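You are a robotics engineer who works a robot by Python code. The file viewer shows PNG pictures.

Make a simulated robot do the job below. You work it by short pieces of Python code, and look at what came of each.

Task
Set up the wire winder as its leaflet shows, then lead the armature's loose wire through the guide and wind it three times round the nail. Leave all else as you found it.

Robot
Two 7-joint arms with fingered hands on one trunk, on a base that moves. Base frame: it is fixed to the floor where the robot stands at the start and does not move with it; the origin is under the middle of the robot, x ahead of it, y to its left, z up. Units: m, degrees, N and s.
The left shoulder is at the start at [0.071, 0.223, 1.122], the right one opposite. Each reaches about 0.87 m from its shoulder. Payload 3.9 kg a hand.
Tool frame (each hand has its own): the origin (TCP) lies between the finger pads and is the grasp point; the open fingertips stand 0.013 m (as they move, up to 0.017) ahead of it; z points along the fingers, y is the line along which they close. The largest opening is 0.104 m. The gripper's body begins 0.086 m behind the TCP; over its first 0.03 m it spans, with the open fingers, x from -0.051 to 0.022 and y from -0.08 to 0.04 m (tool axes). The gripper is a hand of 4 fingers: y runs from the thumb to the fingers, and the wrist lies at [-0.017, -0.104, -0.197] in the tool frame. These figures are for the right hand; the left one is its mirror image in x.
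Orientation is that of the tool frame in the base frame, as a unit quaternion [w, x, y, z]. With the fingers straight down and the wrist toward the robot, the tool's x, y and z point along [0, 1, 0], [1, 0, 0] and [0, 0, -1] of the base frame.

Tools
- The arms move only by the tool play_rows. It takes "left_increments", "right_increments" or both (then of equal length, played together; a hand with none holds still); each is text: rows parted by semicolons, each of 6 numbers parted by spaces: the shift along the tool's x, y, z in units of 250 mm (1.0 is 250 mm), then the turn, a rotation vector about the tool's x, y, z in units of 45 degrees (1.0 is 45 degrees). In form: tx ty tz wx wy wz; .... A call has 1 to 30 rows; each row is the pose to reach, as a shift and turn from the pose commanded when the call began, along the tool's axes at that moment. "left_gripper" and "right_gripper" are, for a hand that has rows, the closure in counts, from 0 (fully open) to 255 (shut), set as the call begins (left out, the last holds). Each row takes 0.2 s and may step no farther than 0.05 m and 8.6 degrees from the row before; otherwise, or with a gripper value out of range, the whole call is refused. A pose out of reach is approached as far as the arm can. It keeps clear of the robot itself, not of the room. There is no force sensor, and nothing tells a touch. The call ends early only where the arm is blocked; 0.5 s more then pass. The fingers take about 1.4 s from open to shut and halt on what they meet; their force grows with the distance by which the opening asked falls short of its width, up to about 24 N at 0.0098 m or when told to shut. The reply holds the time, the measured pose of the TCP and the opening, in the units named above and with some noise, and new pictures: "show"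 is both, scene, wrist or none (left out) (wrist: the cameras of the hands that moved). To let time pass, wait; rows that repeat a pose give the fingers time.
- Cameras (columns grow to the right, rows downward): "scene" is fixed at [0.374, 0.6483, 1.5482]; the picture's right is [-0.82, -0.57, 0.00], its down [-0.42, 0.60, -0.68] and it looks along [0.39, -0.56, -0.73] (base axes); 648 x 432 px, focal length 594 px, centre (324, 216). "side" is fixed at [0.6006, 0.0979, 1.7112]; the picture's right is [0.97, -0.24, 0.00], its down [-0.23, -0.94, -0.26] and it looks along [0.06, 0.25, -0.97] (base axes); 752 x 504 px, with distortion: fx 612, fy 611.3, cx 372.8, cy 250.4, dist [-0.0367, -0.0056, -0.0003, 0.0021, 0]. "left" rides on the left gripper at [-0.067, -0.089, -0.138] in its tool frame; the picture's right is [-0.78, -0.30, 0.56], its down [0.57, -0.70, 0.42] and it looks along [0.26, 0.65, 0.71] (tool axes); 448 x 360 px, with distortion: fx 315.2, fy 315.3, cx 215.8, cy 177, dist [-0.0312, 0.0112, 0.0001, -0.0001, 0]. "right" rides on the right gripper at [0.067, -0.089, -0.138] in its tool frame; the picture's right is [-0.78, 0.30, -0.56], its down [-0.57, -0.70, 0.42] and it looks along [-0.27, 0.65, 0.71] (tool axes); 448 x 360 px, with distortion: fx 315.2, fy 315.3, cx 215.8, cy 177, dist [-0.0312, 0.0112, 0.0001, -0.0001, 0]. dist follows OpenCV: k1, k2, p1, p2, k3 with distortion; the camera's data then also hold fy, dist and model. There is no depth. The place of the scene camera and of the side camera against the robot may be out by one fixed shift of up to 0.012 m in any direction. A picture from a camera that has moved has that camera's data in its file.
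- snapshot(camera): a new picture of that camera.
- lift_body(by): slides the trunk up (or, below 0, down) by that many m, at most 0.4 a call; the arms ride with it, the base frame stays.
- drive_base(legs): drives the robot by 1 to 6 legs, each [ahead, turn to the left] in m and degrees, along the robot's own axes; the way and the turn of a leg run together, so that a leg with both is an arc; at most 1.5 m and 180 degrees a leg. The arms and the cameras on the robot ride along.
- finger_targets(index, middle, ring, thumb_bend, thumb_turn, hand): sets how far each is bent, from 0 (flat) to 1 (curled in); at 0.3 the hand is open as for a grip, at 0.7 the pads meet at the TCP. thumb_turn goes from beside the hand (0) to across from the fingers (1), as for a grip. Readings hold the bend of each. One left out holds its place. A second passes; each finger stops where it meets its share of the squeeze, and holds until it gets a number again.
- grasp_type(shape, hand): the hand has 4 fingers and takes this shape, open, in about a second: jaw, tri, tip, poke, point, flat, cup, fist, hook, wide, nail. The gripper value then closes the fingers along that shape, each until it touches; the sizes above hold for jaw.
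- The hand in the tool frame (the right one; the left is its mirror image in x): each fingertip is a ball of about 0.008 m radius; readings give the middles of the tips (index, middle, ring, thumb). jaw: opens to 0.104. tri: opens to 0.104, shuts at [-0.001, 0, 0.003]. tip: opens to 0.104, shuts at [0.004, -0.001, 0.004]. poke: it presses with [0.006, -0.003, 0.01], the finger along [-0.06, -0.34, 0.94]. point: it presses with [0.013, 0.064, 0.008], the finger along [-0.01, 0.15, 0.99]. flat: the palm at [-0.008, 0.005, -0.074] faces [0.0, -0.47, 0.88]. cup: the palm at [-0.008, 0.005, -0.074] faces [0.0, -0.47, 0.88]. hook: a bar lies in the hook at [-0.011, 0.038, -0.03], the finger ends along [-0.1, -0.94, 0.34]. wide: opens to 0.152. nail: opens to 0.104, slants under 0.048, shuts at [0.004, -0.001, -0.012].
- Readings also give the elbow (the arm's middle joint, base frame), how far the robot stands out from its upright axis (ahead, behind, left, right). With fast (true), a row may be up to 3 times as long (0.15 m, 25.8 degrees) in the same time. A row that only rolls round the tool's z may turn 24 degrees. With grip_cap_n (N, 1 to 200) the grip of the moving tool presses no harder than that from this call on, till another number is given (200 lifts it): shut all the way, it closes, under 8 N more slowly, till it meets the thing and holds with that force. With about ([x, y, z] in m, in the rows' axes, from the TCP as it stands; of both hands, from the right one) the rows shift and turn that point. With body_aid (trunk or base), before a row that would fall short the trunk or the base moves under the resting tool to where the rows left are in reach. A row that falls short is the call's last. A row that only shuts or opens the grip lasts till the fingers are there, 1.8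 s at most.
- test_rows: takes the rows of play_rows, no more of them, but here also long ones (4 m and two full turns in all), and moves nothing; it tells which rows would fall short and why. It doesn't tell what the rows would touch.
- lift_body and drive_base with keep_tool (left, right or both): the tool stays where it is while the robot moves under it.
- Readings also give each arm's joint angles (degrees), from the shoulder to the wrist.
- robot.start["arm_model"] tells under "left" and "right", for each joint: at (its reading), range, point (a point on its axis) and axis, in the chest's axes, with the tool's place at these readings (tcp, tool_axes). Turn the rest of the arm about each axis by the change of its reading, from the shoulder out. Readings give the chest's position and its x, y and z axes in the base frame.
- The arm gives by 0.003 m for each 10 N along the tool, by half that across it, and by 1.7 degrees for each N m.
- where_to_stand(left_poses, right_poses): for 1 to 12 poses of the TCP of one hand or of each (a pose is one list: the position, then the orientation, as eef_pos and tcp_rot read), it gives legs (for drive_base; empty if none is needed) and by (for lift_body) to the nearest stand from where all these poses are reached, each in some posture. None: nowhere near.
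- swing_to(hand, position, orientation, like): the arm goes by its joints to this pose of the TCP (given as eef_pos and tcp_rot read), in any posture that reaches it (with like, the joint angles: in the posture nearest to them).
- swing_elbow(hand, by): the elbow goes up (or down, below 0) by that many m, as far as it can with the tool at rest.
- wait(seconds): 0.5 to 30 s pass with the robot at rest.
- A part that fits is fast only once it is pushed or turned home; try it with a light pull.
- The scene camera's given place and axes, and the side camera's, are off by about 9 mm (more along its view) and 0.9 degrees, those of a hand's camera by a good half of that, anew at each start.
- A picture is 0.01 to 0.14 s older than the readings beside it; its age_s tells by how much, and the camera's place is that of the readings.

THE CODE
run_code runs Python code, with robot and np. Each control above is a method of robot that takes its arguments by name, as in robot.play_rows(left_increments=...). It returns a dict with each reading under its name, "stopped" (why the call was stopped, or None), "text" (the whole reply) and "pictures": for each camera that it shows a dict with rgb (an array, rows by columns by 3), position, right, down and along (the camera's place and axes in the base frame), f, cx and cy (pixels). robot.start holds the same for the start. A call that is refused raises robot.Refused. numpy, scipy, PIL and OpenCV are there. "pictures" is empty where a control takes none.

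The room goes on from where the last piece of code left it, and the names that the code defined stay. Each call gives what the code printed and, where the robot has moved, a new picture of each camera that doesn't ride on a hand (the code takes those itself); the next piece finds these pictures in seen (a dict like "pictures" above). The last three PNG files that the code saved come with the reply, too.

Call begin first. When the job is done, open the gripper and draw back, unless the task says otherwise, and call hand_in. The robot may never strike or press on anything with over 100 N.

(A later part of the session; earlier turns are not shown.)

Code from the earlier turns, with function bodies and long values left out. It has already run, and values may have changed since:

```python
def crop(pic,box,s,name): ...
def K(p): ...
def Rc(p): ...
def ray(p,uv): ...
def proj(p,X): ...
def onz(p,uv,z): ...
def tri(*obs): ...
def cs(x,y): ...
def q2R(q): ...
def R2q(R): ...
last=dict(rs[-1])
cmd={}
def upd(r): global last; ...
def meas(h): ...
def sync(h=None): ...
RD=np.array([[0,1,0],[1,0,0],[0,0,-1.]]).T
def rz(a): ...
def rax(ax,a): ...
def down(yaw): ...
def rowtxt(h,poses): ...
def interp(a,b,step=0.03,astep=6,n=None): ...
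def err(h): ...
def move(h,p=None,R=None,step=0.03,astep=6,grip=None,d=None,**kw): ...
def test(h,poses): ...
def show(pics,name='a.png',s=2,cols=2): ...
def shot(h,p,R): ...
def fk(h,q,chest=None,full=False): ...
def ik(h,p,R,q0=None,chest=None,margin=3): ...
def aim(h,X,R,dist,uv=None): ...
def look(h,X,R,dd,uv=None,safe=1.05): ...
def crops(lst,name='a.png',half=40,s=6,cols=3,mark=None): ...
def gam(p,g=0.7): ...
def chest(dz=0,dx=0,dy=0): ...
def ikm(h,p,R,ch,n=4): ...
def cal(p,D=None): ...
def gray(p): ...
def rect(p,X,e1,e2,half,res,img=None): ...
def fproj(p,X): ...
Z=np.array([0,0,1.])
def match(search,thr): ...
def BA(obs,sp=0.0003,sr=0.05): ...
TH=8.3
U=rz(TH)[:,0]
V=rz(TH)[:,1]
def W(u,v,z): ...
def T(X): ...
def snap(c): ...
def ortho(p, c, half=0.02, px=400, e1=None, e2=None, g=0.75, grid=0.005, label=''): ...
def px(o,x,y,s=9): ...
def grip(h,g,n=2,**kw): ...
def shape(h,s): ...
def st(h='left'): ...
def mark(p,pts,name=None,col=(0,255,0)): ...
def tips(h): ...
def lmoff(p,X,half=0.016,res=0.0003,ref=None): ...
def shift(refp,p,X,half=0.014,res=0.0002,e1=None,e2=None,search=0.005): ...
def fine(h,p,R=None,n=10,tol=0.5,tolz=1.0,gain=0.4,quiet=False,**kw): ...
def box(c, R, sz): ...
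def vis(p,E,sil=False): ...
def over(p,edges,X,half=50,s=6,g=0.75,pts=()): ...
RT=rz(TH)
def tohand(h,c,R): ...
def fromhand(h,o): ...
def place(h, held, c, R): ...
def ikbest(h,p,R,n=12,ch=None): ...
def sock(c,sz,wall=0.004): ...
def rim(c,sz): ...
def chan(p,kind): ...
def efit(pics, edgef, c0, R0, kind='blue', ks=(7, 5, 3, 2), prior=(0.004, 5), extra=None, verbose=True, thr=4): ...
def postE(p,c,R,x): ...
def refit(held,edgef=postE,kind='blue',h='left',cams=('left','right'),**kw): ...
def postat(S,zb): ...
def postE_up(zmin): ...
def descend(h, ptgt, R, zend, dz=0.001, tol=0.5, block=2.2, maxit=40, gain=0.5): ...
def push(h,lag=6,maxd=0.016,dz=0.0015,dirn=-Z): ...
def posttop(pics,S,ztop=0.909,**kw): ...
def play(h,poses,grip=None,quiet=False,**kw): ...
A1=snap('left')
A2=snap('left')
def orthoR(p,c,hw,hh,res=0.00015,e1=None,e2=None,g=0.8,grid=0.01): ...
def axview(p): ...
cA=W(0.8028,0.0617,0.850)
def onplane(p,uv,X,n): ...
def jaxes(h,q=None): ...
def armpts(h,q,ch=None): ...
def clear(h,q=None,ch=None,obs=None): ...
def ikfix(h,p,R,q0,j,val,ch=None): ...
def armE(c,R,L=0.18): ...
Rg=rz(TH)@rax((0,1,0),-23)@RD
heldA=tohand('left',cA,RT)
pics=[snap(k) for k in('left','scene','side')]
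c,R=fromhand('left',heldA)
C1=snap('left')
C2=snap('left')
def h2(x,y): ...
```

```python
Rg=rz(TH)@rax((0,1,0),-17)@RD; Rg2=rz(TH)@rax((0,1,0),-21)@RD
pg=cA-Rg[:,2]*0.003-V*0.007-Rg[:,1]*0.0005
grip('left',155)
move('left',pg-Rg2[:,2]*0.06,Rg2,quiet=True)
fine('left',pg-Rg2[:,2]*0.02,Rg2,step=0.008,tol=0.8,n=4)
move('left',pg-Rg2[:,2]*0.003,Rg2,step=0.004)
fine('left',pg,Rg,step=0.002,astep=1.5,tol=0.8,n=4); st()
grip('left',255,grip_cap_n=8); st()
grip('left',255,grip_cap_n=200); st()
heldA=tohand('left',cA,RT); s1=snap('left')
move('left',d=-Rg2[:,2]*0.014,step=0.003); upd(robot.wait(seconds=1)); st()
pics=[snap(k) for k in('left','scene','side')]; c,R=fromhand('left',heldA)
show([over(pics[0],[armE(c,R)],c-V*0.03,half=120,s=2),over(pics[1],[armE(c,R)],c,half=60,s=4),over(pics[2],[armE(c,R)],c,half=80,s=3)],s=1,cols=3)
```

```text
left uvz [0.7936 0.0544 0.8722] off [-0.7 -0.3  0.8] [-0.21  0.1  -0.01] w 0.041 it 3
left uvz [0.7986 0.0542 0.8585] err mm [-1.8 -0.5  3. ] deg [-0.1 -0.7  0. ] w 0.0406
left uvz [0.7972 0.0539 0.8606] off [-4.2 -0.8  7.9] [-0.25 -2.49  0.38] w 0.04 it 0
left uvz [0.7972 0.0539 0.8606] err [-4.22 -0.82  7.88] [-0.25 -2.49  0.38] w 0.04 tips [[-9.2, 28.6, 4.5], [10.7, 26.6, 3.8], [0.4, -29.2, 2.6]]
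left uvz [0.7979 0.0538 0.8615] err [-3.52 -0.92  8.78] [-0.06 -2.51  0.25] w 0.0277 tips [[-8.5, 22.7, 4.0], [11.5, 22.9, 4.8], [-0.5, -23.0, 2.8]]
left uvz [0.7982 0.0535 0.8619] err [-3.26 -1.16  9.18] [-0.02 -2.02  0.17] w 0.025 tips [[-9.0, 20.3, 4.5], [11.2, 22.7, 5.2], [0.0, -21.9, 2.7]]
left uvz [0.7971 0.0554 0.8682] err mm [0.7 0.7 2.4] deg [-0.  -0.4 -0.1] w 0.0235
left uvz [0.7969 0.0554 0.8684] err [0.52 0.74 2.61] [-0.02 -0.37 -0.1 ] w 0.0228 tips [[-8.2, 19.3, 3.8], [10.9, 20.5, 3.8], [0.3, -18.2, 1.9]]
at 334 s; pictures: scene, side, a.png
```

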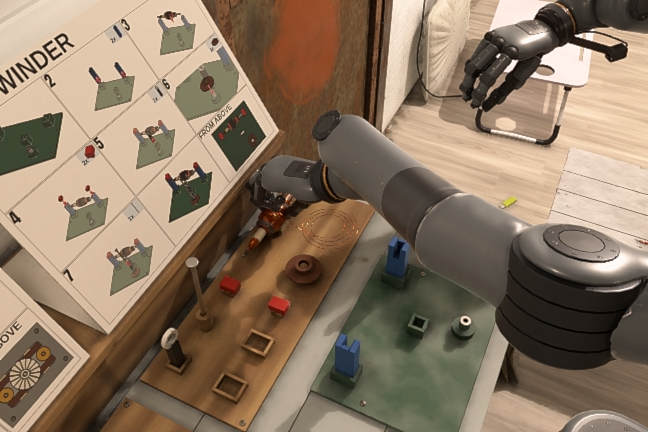

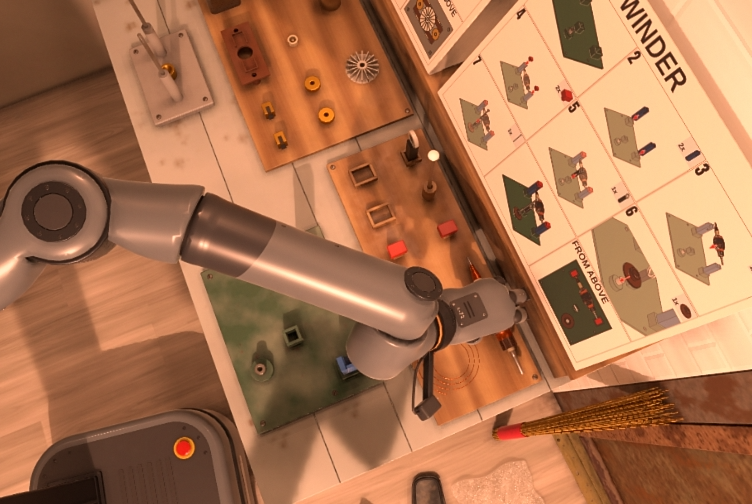

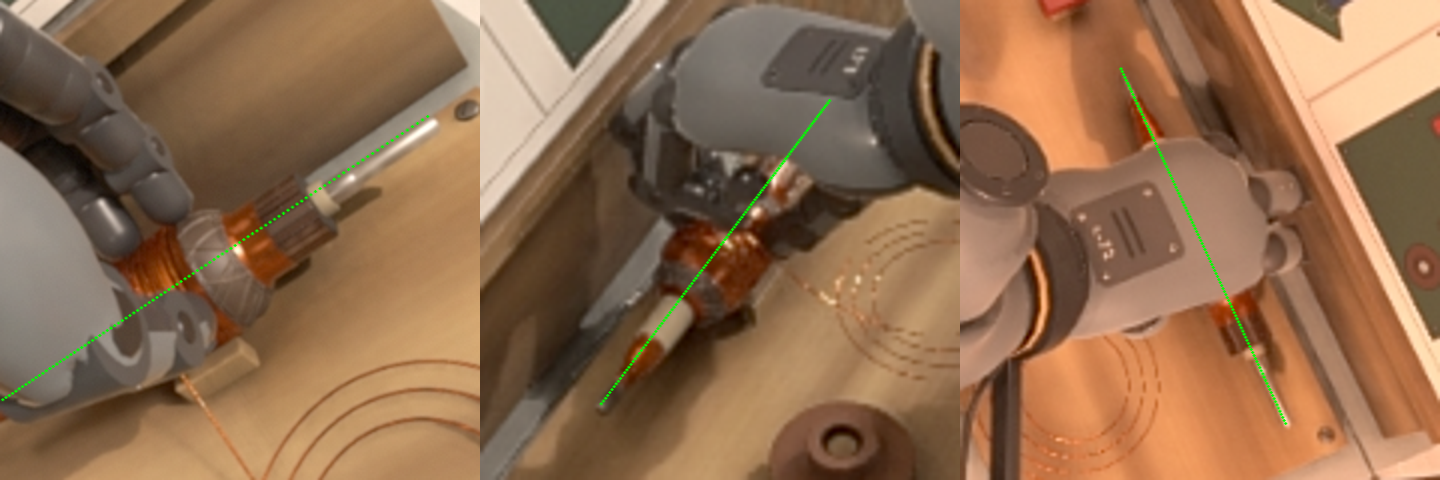

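```python
grip('left',160); move('left',d=-Rg2[:,2]*0.06-U*0.01,step=0.008)
def ft(h,i=None,m=None,r=None,tb=None,tt=None,quiet=False):
    a={k:float(v) for k,v in dict(index=i,middle=m,ring=r,thumb_bend=tb,thumb_turn=tt).items() if v is not None}
    upd(robot.finger_targets(hand=h,**a))
    if not quiet: print(last[h+'_bend'],(np.array(last[h+'_fingertips'])[[0,1,3]]*1000).round(1).tolist())
ft('left',0.36,0.36,None,0.64); ft('left',tb=0.68); ft('left',tb=0.72); ft('left',tb=0.78); ft('left',0.42,0.42,None,0.85); ft('left',0.36,0.36,None,0.67)
show([axview(snap('left')),axview(snap('scene'))],s=0.6,cols=1)
```

```text
left uvz [0.7656 0.0548 0.9221] err mm [0.7 0.1 0.3] deg [ 0.2 -0.3 -0.1] w 0.04
[0.36, 0.36, 0.95, 0.65, 1.0] [[-12.1, 50.6, 3.8], [11.2, 51.5, 4.1], [-1.4, -17.0, 3.0]]
[0.36, 0.36, 0.95, 0.69, 1.0] [[-11.9, 51.6, 3.9], [11.2, 51.5, 4.1], [-2.7, -11.8, 2.6]]
[0.36, 0.36, 0.95, 0.75, 1.0] [[-11.9, 51.6, 3.9], [11.2, 51.5, 4.1], [-4.3, -6.2, 1.7]]
[0.36, 0.36, 0.95, 0.79, 1.0] [[-11.9, 51.6, 3.9], [11.2, 51.5, 4.1], [-5.6, 5.6, -2.4]]
[0.41, 0.42, 0.95, 0.85, 1.0] [[-10.8, 44.1, 3.8], [11.1, 44.0, 4.2], [-8.1, 16.6, -11.9]]
[0.36, 0.36, 0.95, 0.68, 1.0] [[-12.7, 52.1, 3.5], [11.0, 51.4, 4.4], [-2.7, -13.2, 3.0]]
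at 343 s; pictures: scene, side, a.png
```

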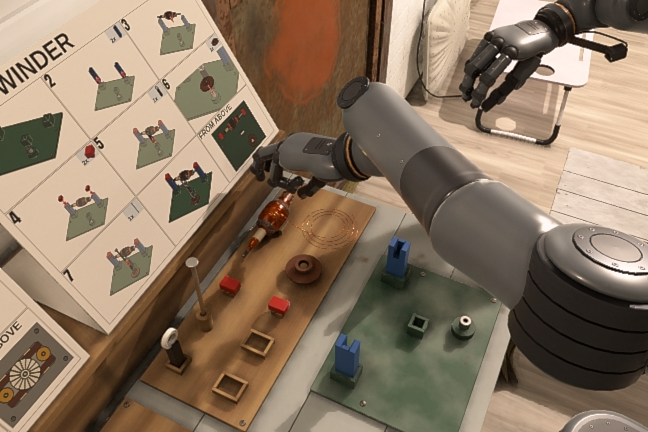

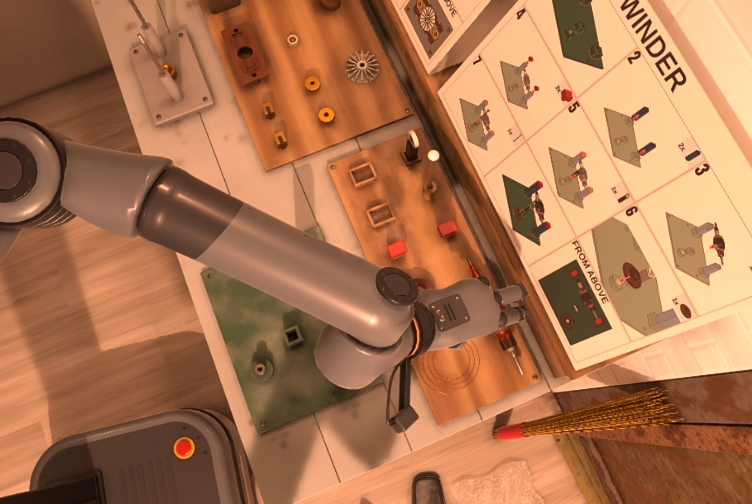

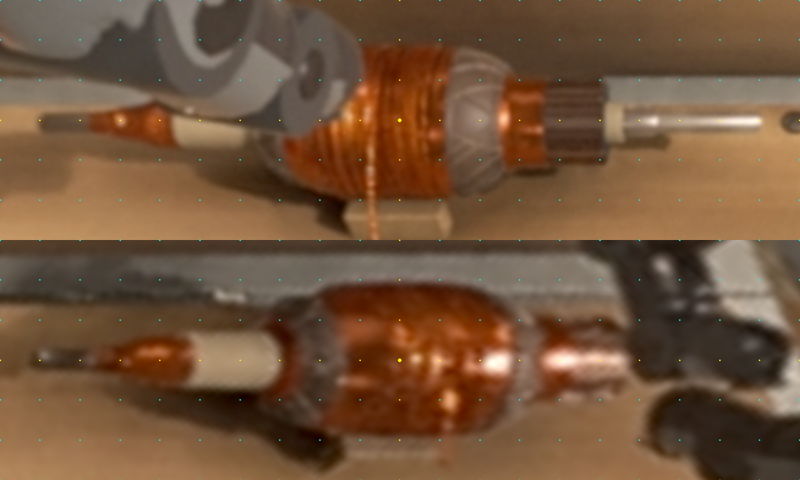

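```python
def guarded(h,p,R=None,step=0.004,lag=3.2):
    R=cmd[h][1] if R is None else R; p=np.array(p,float); d=p-cmd[h][0]; d/=np.linalg.norm(d)+1e-12
    for ps in interp(cmd[h],(p,R),step,2):
        r=play(h,[ps],quiet=True); e=-(err(h)[0]@d)
        if r['stopped'] or e>lag:
            print('guard stop, lag',round(e,1),'left',np.round(np.linalg.norm(p-cmd[h][0])*1000,1)); move(h,d=-d*0.003,quiet=True); return False
    return True
ft('left',0.385,0.39,None,0.685)
Rg=rz(TH)@rax((0,1,0),-17)@RD
pg=cA-Rg@np.array([0.003,0.019,0.0025])
fine('left',pg-Rg[:,2]*0.055,Rg,tol=0.8,n=4)
ok=guarded('left',pg,Rg); st()
if ok:
    fine('left',pg,Rg,tol=0.8,n=3)
    s1=snap('left')
    ft('left',0.55,0.55,None,0.85); st(); upd(robot.wait(seconds=0.5)); st()
    s2=snap('left'); show([over(s,[armE(cA,RT)],cA-V*0.03,half=120,s=2) for s in(s1,s2)],s=1)
```

```text
[0.37, 0.39, 0.95, 0.68, 1.0] [[-11.9, 49.0, 4.5], [10.9, 47.9, 4.0], [-3.6, -12.3, 3.3]]
left uvz [0.7673 0.0586 0.9005] off [-0.5 -0.1  1.1] [-0.16  0.13 -0.04] w 0.0469 it 3
left uvz [0.7842 0.058  0.8476] err [ 0.29 -0.69  0.76] [ 0.23 -0.15 -0.06] w 0.0469 tips [[-11.0, 49.2, 4.0], [10.9, 47.9, 4.0], [-3.6, -12.3, 3.3]]
left uvz [0.7836 0.0597 0.8483] off [-0.3  1.   1.5] [ 0.23 -0.15 -0.06] w 0.0469 it 2
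[0.41, 0.42, 0.95, 0.72, 1.0] [[-11.0, 44.1, 5.8], [11.9, 44.0, 5.6], [-4.3, -4.1, 1.4]]
left uvz [0.7833 0.0603 0.8476] err [-1.24  1.15  1.32] [ 0.47 -0.22 -0.31] w 0.0336 tips [[-11.0, 44.1, 5.8], [11.9, 44.0, 5.6], [-4.3, -4.1, 1.4]]
left uvz [0.7834 0.0602 0.8476] err [-1.14  1.14  1.32] [ 0.47 -0.22 -0.31] w 0.0336 tips [[-11.0, 44.1, 5.8], [11.9, 44.0, 5.6], [-4.3, -4.1, 1.4]]
at 357 s; pictures: scene, side, a.png
```

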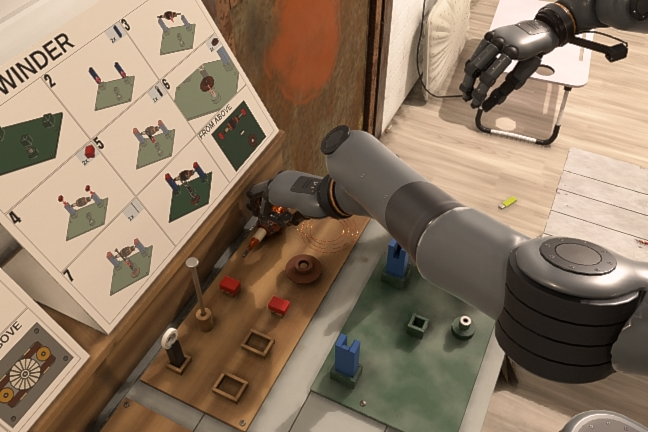

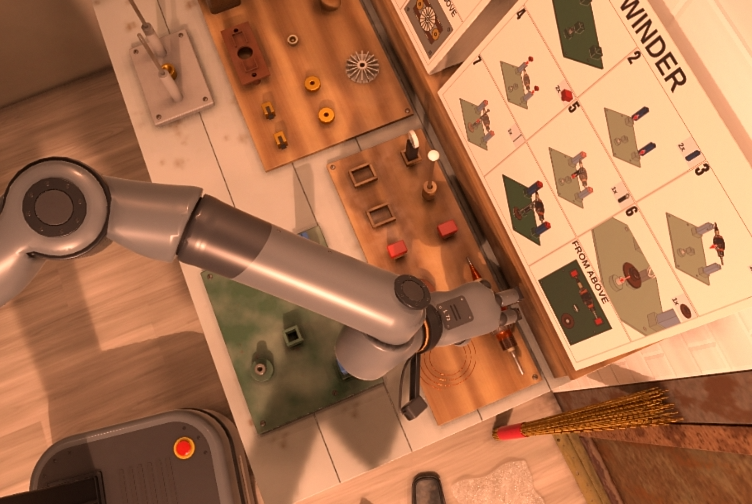

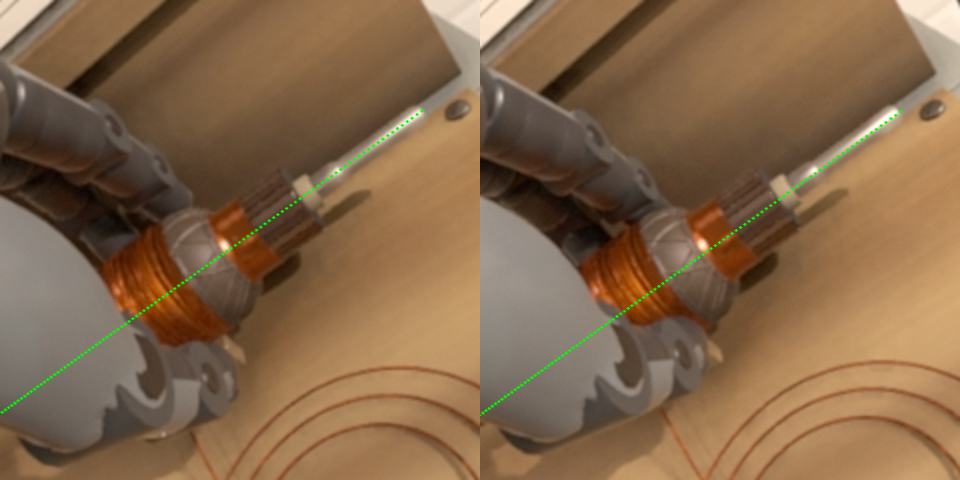

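```python
heldA=tohand('left',cA,RT); print(heldA[0])
move('left',d=(-Rg[:,2]*0.02-U*0.001),step=0.003); upd(robot.wait(seconds=1.5)); st()
pics=[snap(k) for k in('left','scene','side')]; c,R=fromhand('left',heldA)
show([over(pics[0],[armE(c,R)],c-V*0.03,half=120,s=2),over(pics[1],[armE(c,R)],c,half=60,s=4),over(pics[2],[armE(c,R)],c,half=80,s=3)],s=1,cols=3)
```

```text
[0.0015 0.0192 0.0034]
left uvz [0.7772 0.0587 0.8669] err mm [-0.5 -0.4  1.5] deg [ 0.1 -0.2  0. ] w 0.0326
left uvz [0.7773 0.0585 0.8665] err [-0.41 -0.6   1.1 ] [ 0.1  -0.05  0.05] w 0.0326 tips [[-10.5, 44.8, 6.7], [11.9, 44.0, 5.6], [-4.8, -1.5, 0.2]]
at 360 s; pictures: scene, side, a.png
```

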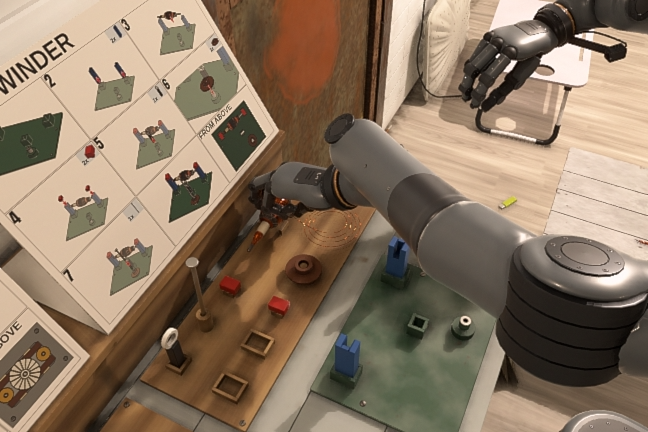

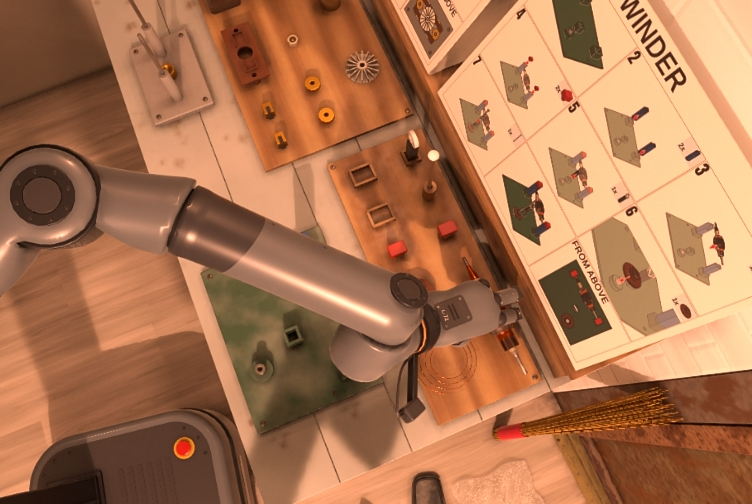

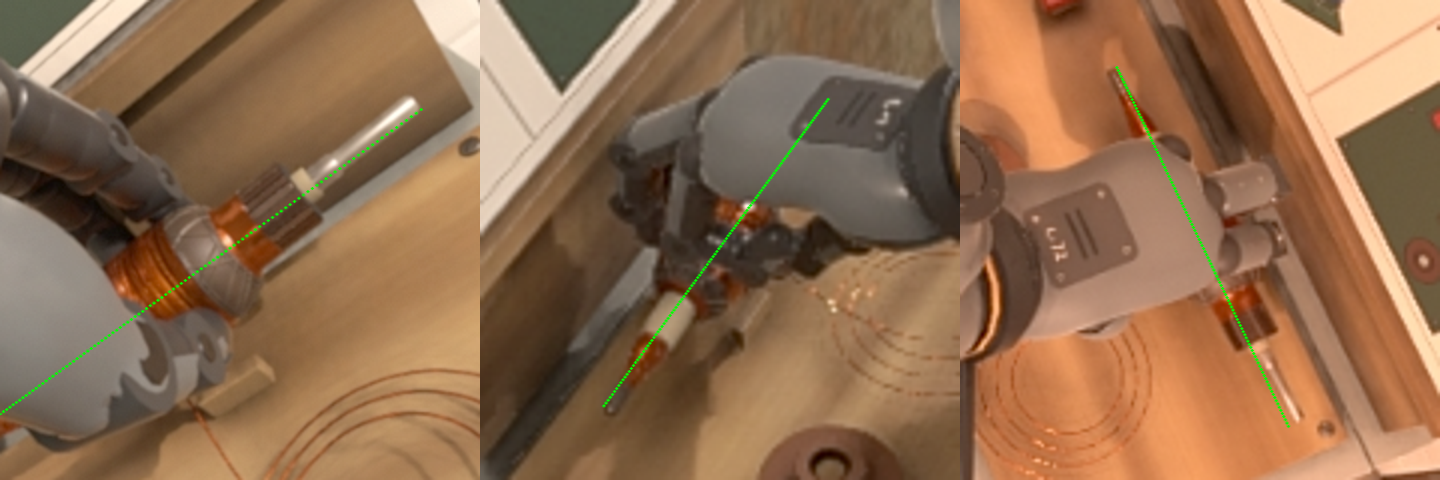

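```python
upd(robot.wait(seconds=3)); st(); s2=snap('left')
print(np.abs(gray(s2)-gray(pics[0]))[60:150,230:380].mean())
move('left',d=Z*0.04-U*0.02,step=0.006); st()
move('left',d=Z*0.05-U*0.01,step=0.006); st()
pics2=[snap(k) for k in('left','right')]; c,R=fromhand('left',heldA)
show([over(pics[0],[],(cA+Z*0.02-V*0.06),half=40,s=5),over(s2,[],(cA+Z*0.02-V*0.06),half=40,s=5)],s=1,name='b.png')
show(pics2,s=2)
```

```text
left uvz [0.7773 0.0586 0.8665] err [-0.39 -0.5   1.1 ] [ 0.1  -0.05  0.05] w 0.0326 tips [[-10.5, 44.8, 6.7], [11.9, 44.0, 5.6], [-4.8, -1.5, 0.2]]
7.3104444
left uvz [0.7581 0.0584 0.9058] err mm [ 0.4 -0.7  0.4] deg [ 0.2 -0.1  0.1] w 0.0326
left uvz [0.7581 0.0584 0.9058] err [ 0.37 -0.73  0.4 ] [ 0.17 -0.13  0.06] w 0.0326 tips [[-10.5, 44.8, 6.7], [11.9, 44.0, 5.6], [-4.8, -1.5, 0.2]]
left uvz [0.7481 0.0585 0.956 ] err mm [ 0.4 -0.6  0.6] deg [ 0.1 -0.2  0. ] w 0.0326
left uvz [0.7481 0.0585 0.956 ] err [ 0.39 -0.58  0.6 ] [ 0.09 -0.21  0.05] w 0.0326 tips [[-10.5, 44.8, 6.7], [11.9, 44.0, 5.6], [-4.8, -1.5, 0.2]]
at 368 s; pictures: scene, side, b.png, a.png
```

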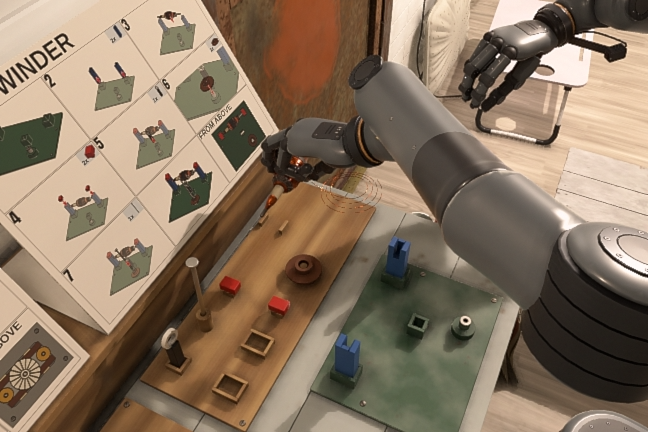

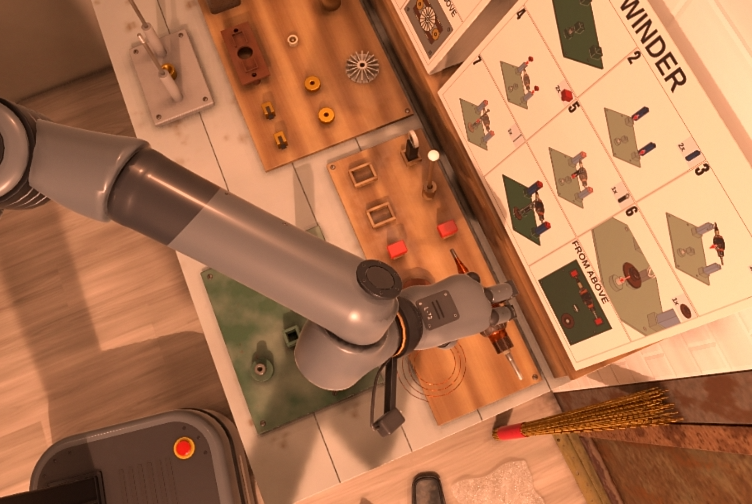

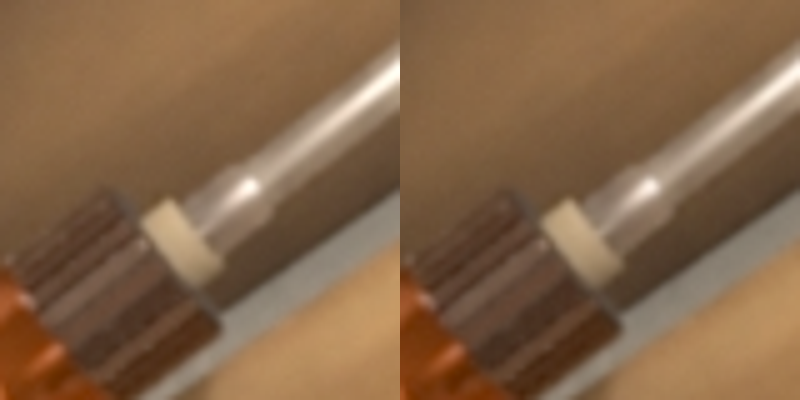

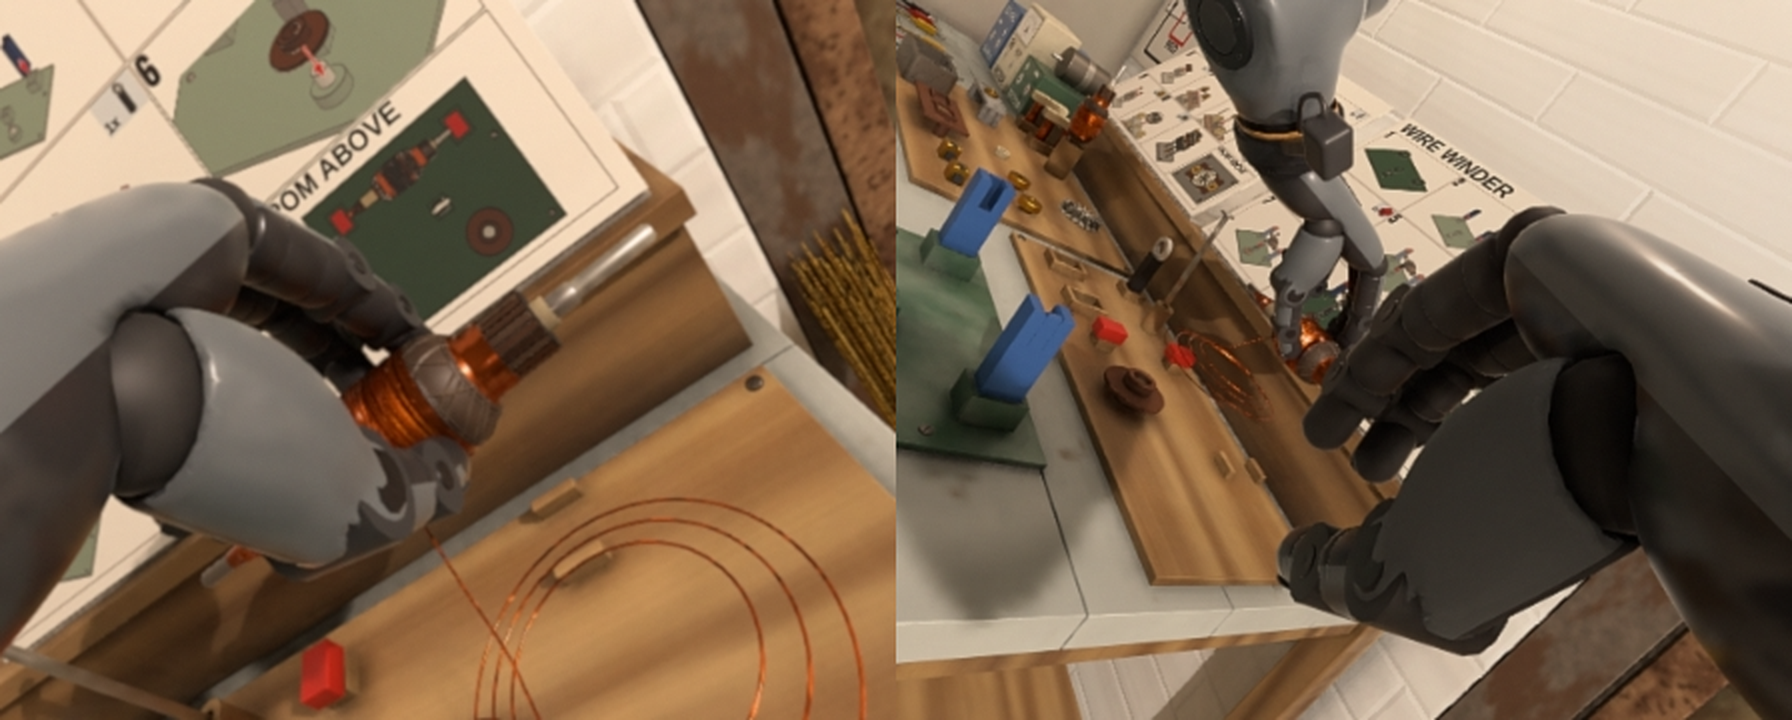

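```python
cS=W(0.5900,0.1615,0.888)
pt,Rt=place('left',heldA,cS+Z*0.035,RT)
q,e=ik('left',pt-Z*0.035,Rt); print(q.round(0),e,clear('left',q))
move('left',d=Z*0.015,step=0.008,quiet=True)
move('left',pt+Z*0.045,Rt,step=0.012); 
move('left',pt,Rt,step=0.008); st(); print(last['left_joint angles'],clear('left'))
pics=[snap(k) for k in('left','scene','side','right')]; c,R=fromhand('left',heldA)
eL=c+R[:,1]*0.09; eR=c-R[:,1]*0.09
show([pics[0],pics[3]],s=1.6,name='b.png')
crops([(pics[0],eR),(pics[1],eR),(pics[2],eR),(pics[3],eR),(pics[0],eL),(pics[1],eL),(pics[2],eL),(pics[3],eL)],half=25,s=7,cols=4)
```

```text
[  81.   88.  -94.  127. -151.   56.  -86.] 0.0003611117417879627 0.11299427643500662
left uvz [0.5699 0.1604 0.9657] err mm [-0.7  0.4  0.1] deg [ 0.2 -0.  -0.2] w 0.0325
left uvz [0.5704 0.1588 0.921 ] err mm [-0.2 -1.2  0.4] deg [-0.  -0.2 -0.1] w 0.0325
left uvz [0.5704 0.1588 0.921 ] err [-0.2  -1.22  0.4 ] [-0.   -0.17 -0.08] w 0.0325 tips [[-10.5, 44.8, 6.7], [11.9, 44.0, 5.6], [-4.8, -1.5, 0.2]]
[85.8, 90.9, -94.1, 128.8, -145.5, 55.7, -89.5] 0.14825825732147804
crop origin 305 91; crop origin 377 209; crop origin 323 338; crop origin 61 120; crop origin 73 259; crop origin 322 312; crop origin 273 211; crop origin 31 55;
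at 374 s; pictures: scene, side, b.png, a.png
```

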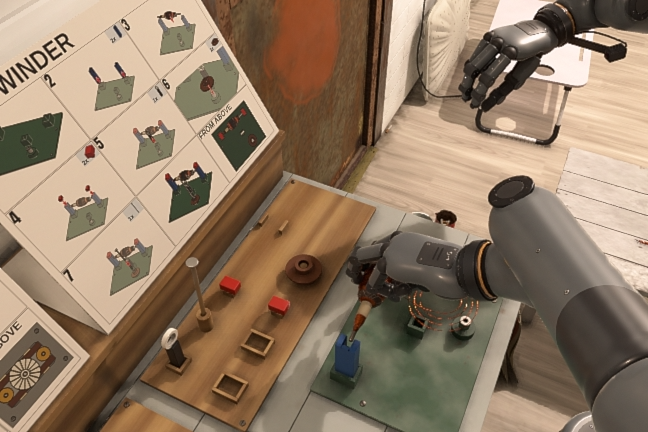

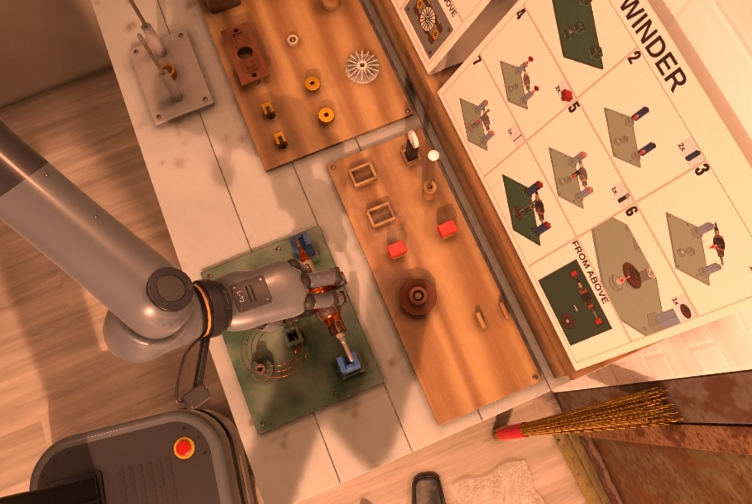

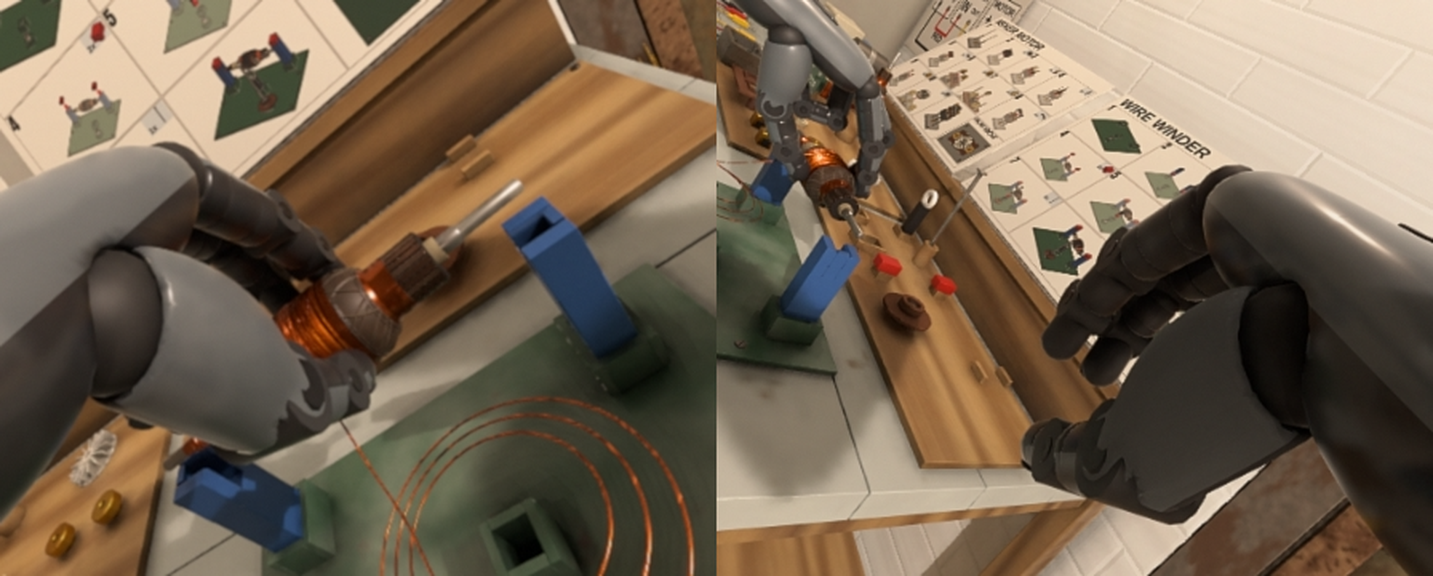

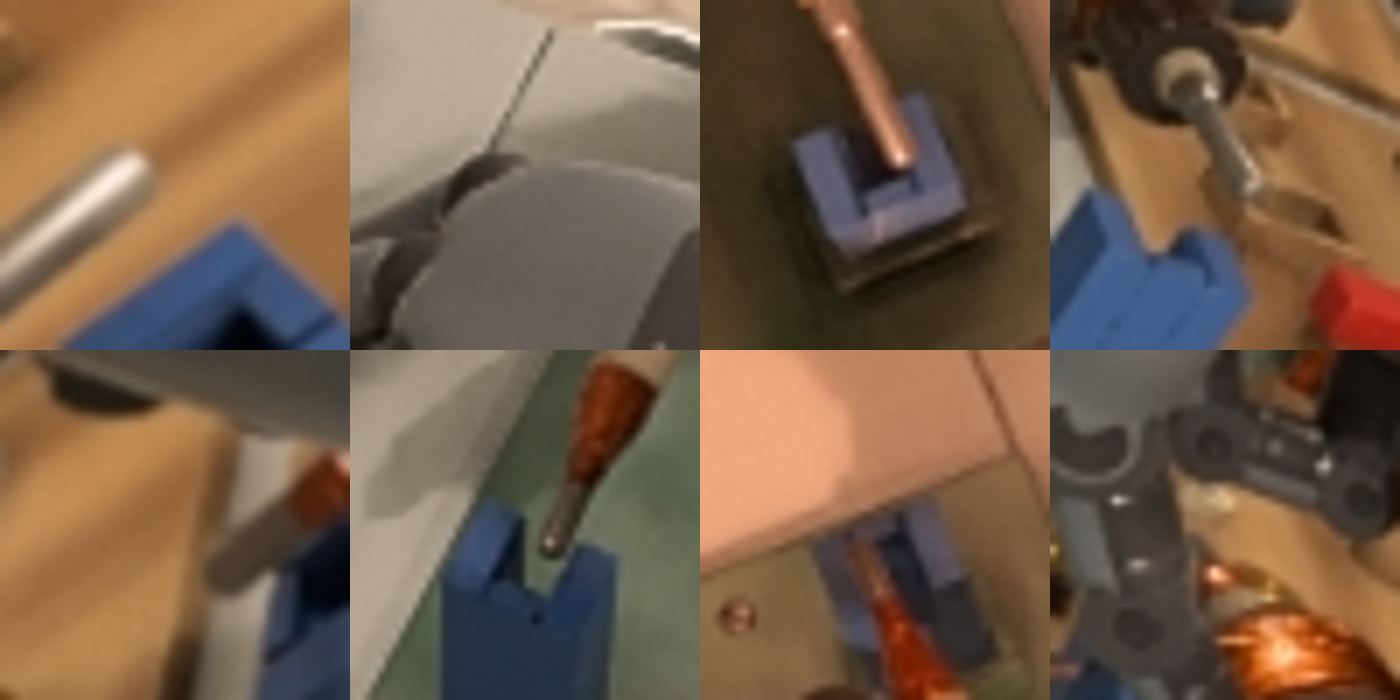

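```python
XR,e=tri((pics[0],px((305,91),140,165,7)),(pics[2],px((323,338),203,165,7)),(pics[3],px((61,120),198,188,7))); print(T(XR),e)
XL,e=tri((pics[0],px((73,259),218,228,7)),(pics[1],px((322,312),202,198,7)),(pics[2],px((273,211),158,193,7))); print(T(XL),e,np.linalg.norm(XL-XR))
show([ortho(pics[0],W(0.59,0.0744,0.9075),px=360,half=0.018),ortho(pics[2],W(0.59,0.0744,0.9075),px=360,half=0.018),ortho(pics[0],W(0.59,0.2486,0.9075),px=360,half=0.018),ortho(pics[1],W(0.59,0.2486,0.9075),px=360,half=0.018)],s=1,cols=4)
```

```text
[0.5943 0.071  0.9233] [0.3, 0.2, 0.2]
[0.5859 0.25   0.9189] [0.8, 0.3, 0.5] 0.1792742892615176
at 374 s; pictures: a.png
```

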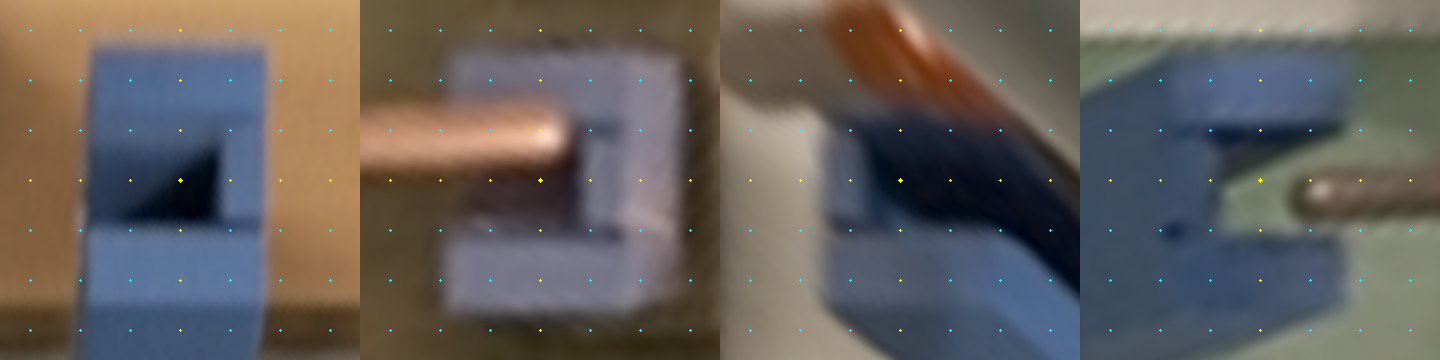

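```python
ax=(XL-XR)/np.linalg.norm(XL-XR); xx=np.cross(ax,Z); xx/=np.linalg.norm(xx); RA=np.c_[xx,ax,np.cross(xx,ax)]
heldA=tohand('left',(XL+XR)/2,RA)
RAt=RT@rax((1,0,0),-1.2)
pt,Rt=place('left',heldA,W(0.5902,0.1605,0.9125),RAt)
fine('left',pt+Z*0.004,Rt,step=0.004,astep=1,n=3,tol=1)
fine('left',pt-Z*0.003,Rt,step=0.002,tol=0.6)
pt,Rt=place('left',heldA,W(0.5902,0.1617,0.909),RAt)
fine('left',pt,Rt,tol=0.4)
def armshow():
    pics=[snap(k) for k in('left','scene','side','right')]; c,R=fromhand('left',heldA); eL=c+R[:,1]*0.09; eR=c-R[:,1]*0.09; print(T(eL),T(eR))
    show([over(p,[],X,half=25,s=6,pts=[X]) for p,X in[(pics[0],eR),(pics[2],eR),(pics[0],eL),(pics[1],eL),(pics[2],eL)]],s=1,cols=5); return pics
pics=armshow()
```

```text
left uvz [0.5696 0.1597 0.9159] off [-0.8 -0.  -0.5] [ 0.06 -0.41  0.05] w 0.0325 it 0
left uvz [0.5706 0.1592 0.9096] off [ 0.1 -0.5  0.2] [0.18 0.15 0.14] w 0.0325 it 5
left uvz [0.5708 0.161  0.9086] off [ 0.4  0.  -0.3] [-0.21 -0.15  0.33] w 0.0325 it 9
[0.5901 0.2518 0.9065] [0.5911 0.0719 0.9109]
at 384 s; pictures: scene, side, a.png
```

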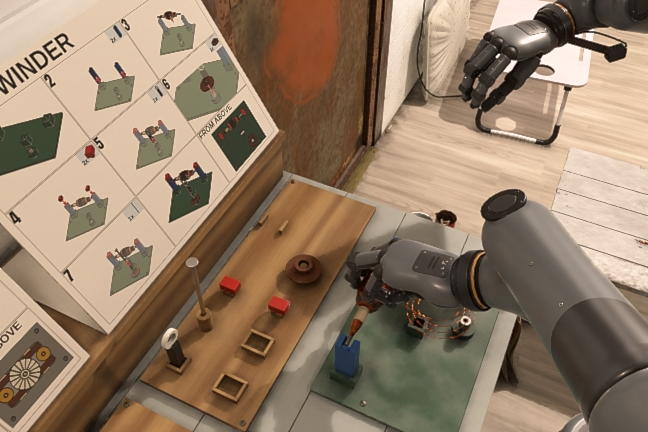

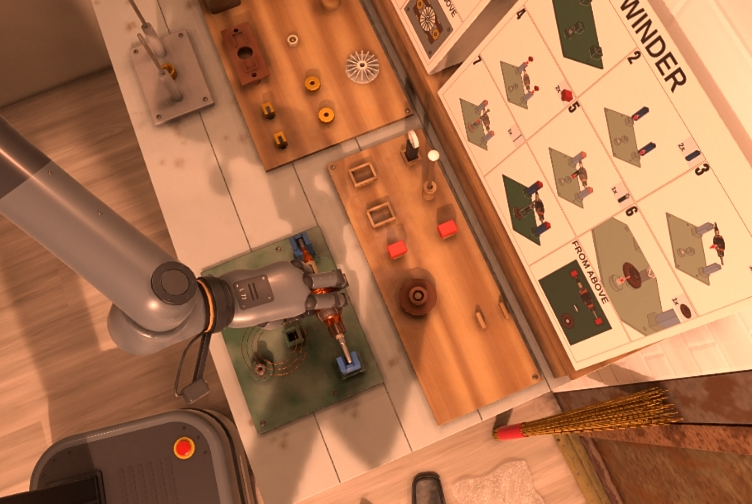

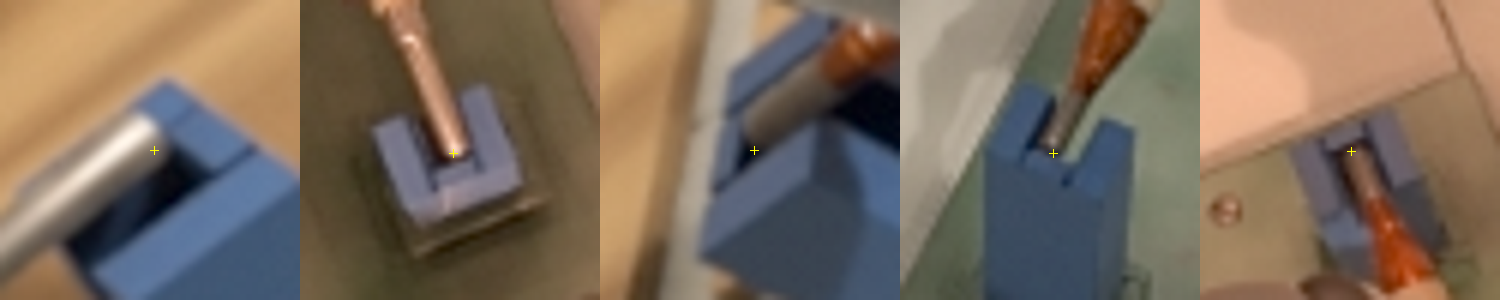

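```python
c,R=fromhand('left',heldA); eL=c+R[:,1]*0.09; eR=c-R[:,1]*0.09
crops([(pics[0],eR),(pics[2],eR),(pics[3],eR),(pics[0],eL),(pics[1],eL),(pics[2],eL)],half=16,s=12,cols=3); st()
```

```text
crop origin 309 102; crop origin 333 346; crop origin 65 137; crop origin 87 279; crop origin 330 329; crop origin 283 223; 
left uvz [0.5708 0.161  0.9086] err [ 0.2  -0.56  0.28] [ 0.14 -0.52  0.39] w 0.0325 tips [[-10.5, 44.8, 6.7], [11.2, 43.0, 5.0], [-4.8, -1.5, 0.2]]
at 384 s; pictures: a.png
```

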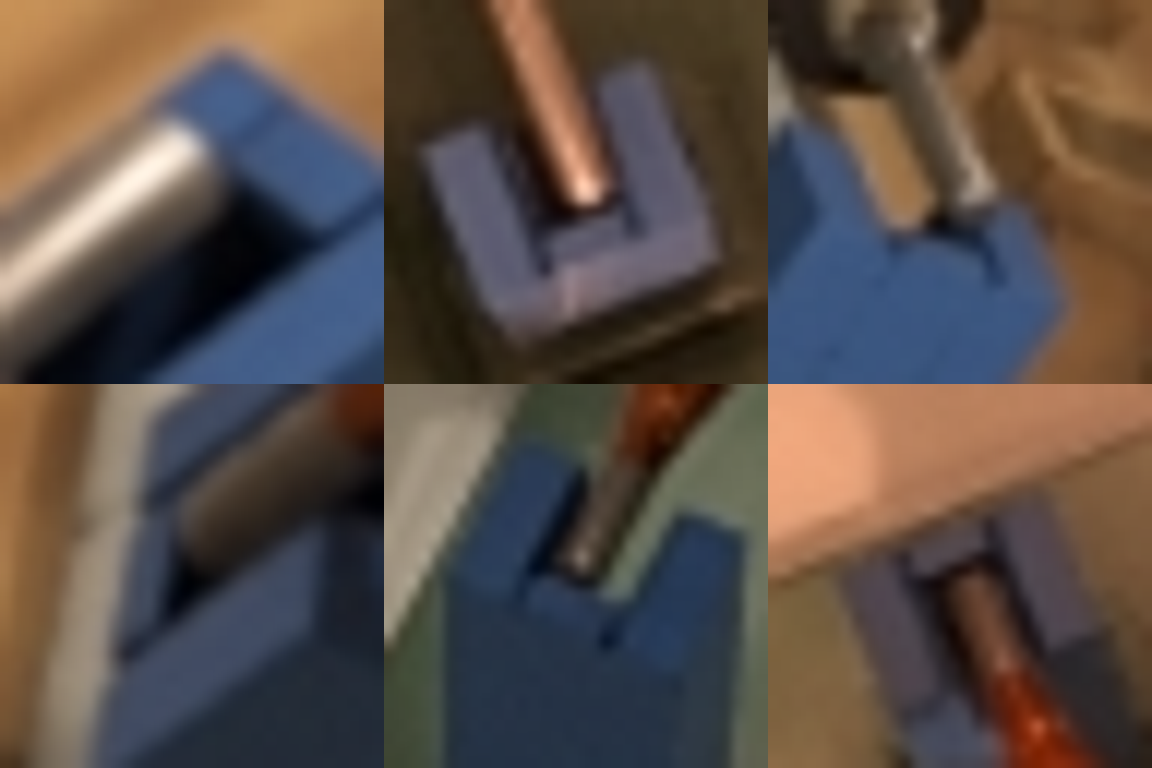

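```python
XR,e=tri((pics[0],px((309,102),205,155,12)),(pics[2],px((333,346),590-384,200,12)),(pics[3],px((65,137),975-768,195,12))); print(T(XR),e)
XL,e=tri((pics[0],px((87,279),195,545-384,12)),(pics[1],px((330,329),577-384,565-384,12)),(pics[2],px((283,223),968-768,577-384,12))); print(T(XL),e,np.linalg.norm(XL-XR))
ax=(XL-XR)/np.linalg.norm(XL-XR); xx=np.cross(ax,Z); xx/=np.linalg.norm(xx); RA=np.c_[xx,ax,np.cross(xx,ax)]
heldA=tohand('left',(XL+XR)/2,RA)
pt,Rt=place('left',heldA,W(0.5902,0.1615,0.909),RT)
descend('left',pt,Rt,pt[2]-0.007,tol=0.6,block=3); st()
pics=armshow()
```

```text
[0.5916 0.0711 0.9123] [0.7, 0.2, 0.1]
[0.5909 0.2511 0.908 ] [0.4, 0.2, 0.3] 0.18001063881433876
done 8.2(1.0,-0.5|0.3) 8.0(-0.2,-0.1|0.1) 7.1(0.2,-0.1|0.2) 6.3(-0.2,0.0|0.4) 6.0(-0.2,1.2|1.1) 4.4(0.4,-1.4|-0.5) 5.5(0.0,0.4|0.6) 4.7(0.1,1.0|0.8) 4.6(0.2,1.1|0.7) 4.2(1.2,-2.3|0.3) 3.9(-0.8,0.4|-0.0) 4.6(-1.2,-0.6|0.7) 4.7(-0.7,-0.3|0.8) 4.7(0.6,0.9|0.8) 4.7(0.3,0.8|0.8) 5.3(0.0,-0.9|1.4) 3.6(-0.4,-0.8|-0.3) 3.5(-0.4,-0.8|-0.4) 5.3(-0.6,0.1|1.4) 5.5(-0.1,0.4|1.6) 3.3(1.3,1.7|0.4) 1.9(-0.5,-0.0|-1.0) 2.7(1.3,0.1|0.8) 2.6(1.2,0.1|0.7) 2.9(1.1,-0.1|1.0) 2.5(-1.0,-1.6|0.6) 1.3(-0.4,1.2|-0.6) 2.4(-0.3,0.1|0.5) 0.9(-0.1,-0.6|-0.0) 0.3(0.5,-0.9|0.3)
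left uvz [0.5704 0.1606 0.9007] err [ 0.67 -1.14  0.27] [-0.06 -0.29  0.09] w 0.0325 tips [[-10.5, 44.8, 6.7], [11.2, 43.0, 5.0], [-4.8, -1.5, 0.2]]
[0.5906 0.2507 0.9023] [0.5909 0.0707 0.9025]
at 398 s; pictures: scene, side, a.png
```

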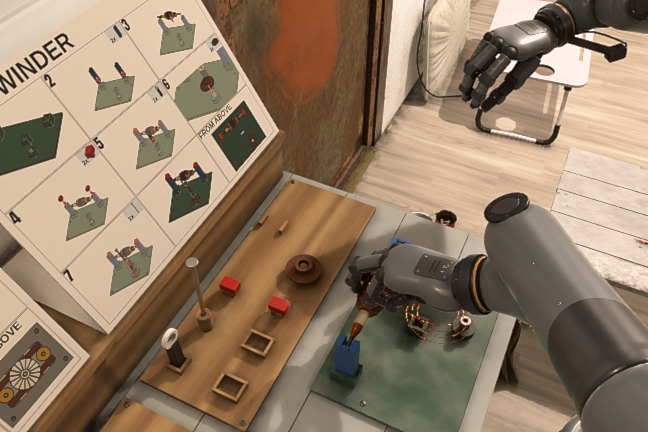

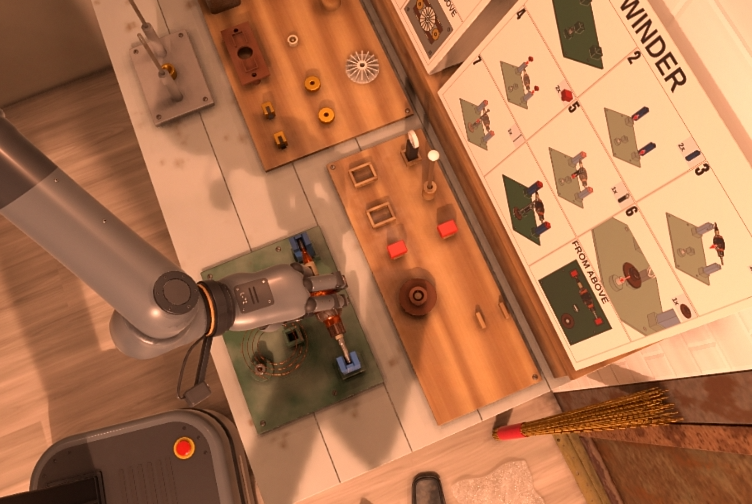

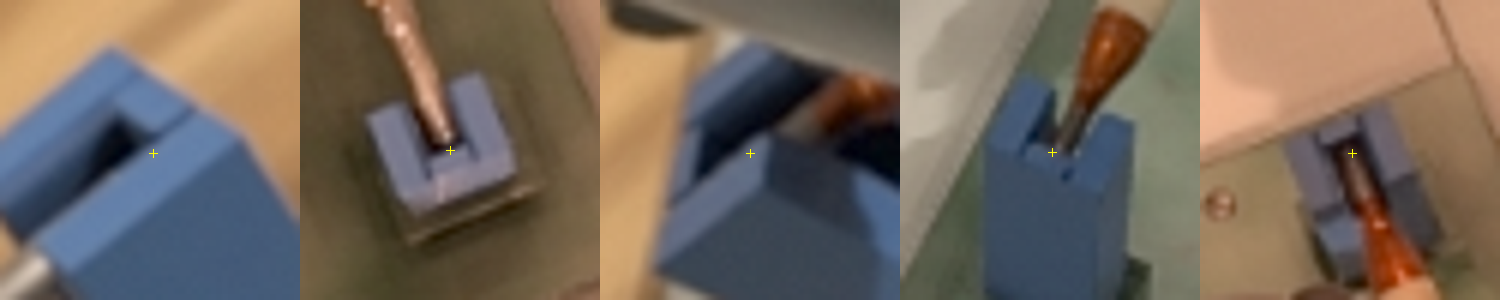

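```python
descend('left',pt,Rt,pt[2]-0.018,dz=0.002,tol=1.3,block=3); st()
push('left',lag=2.5,maxd=0.009); st()
pics=armshow()
```

```text
done 11.3(0.5,-0.9|0.3) 9.1(-0.8,0.7|0.1) 6.6(0.3,-1.6|-0.4) 7.8(-0.5,-1.0|0.8) 4.8(-1.2,1.3|-0.2) 4.7(-1.1,1.2|-0.3) 5.8(0.4,1.7|0.8) 5.3(1.1,1.3|0.3) 5.6(0.6,0.8|0.6) 3.1(-1.1,-2.8|0.1) 4.0(1.0,-1.2|1.0) 2.6(-0.3,-0.6|-0.4) 0.9(0.4,1.8|-0.1) 1.5(0.6,-0.3|0.5) 0.4(-0.7,0.1|0.4)
left uvz [0.5691 0.1616 0.8898] err [-0.58  0.08  0.37] [ 0.1  -0.31  0.12] w 0.0325 tips [[-10.5, 44.8, 6.7], [11.2, 43.0, 5.0], [-4.8, -1.5, 0.2]]
moved|lag 1.5|0.4 1.8|1.6 1.9|3.0
left uvz [0.5701 0.1621 0.8879] err [0.4  0.54 2.97] [-0.01 -0.54  0.1 ] w 0.0326 tips [[-10.5, 44.8, 6.7], [10.9, 43.9, 4.8], [-6.0, -1.9, -0.4]]
[0.5903 0.2521 0.8896] [0.5906 0.0721 0.8897]
at 406 s; pictures: scene, side, a.png
```

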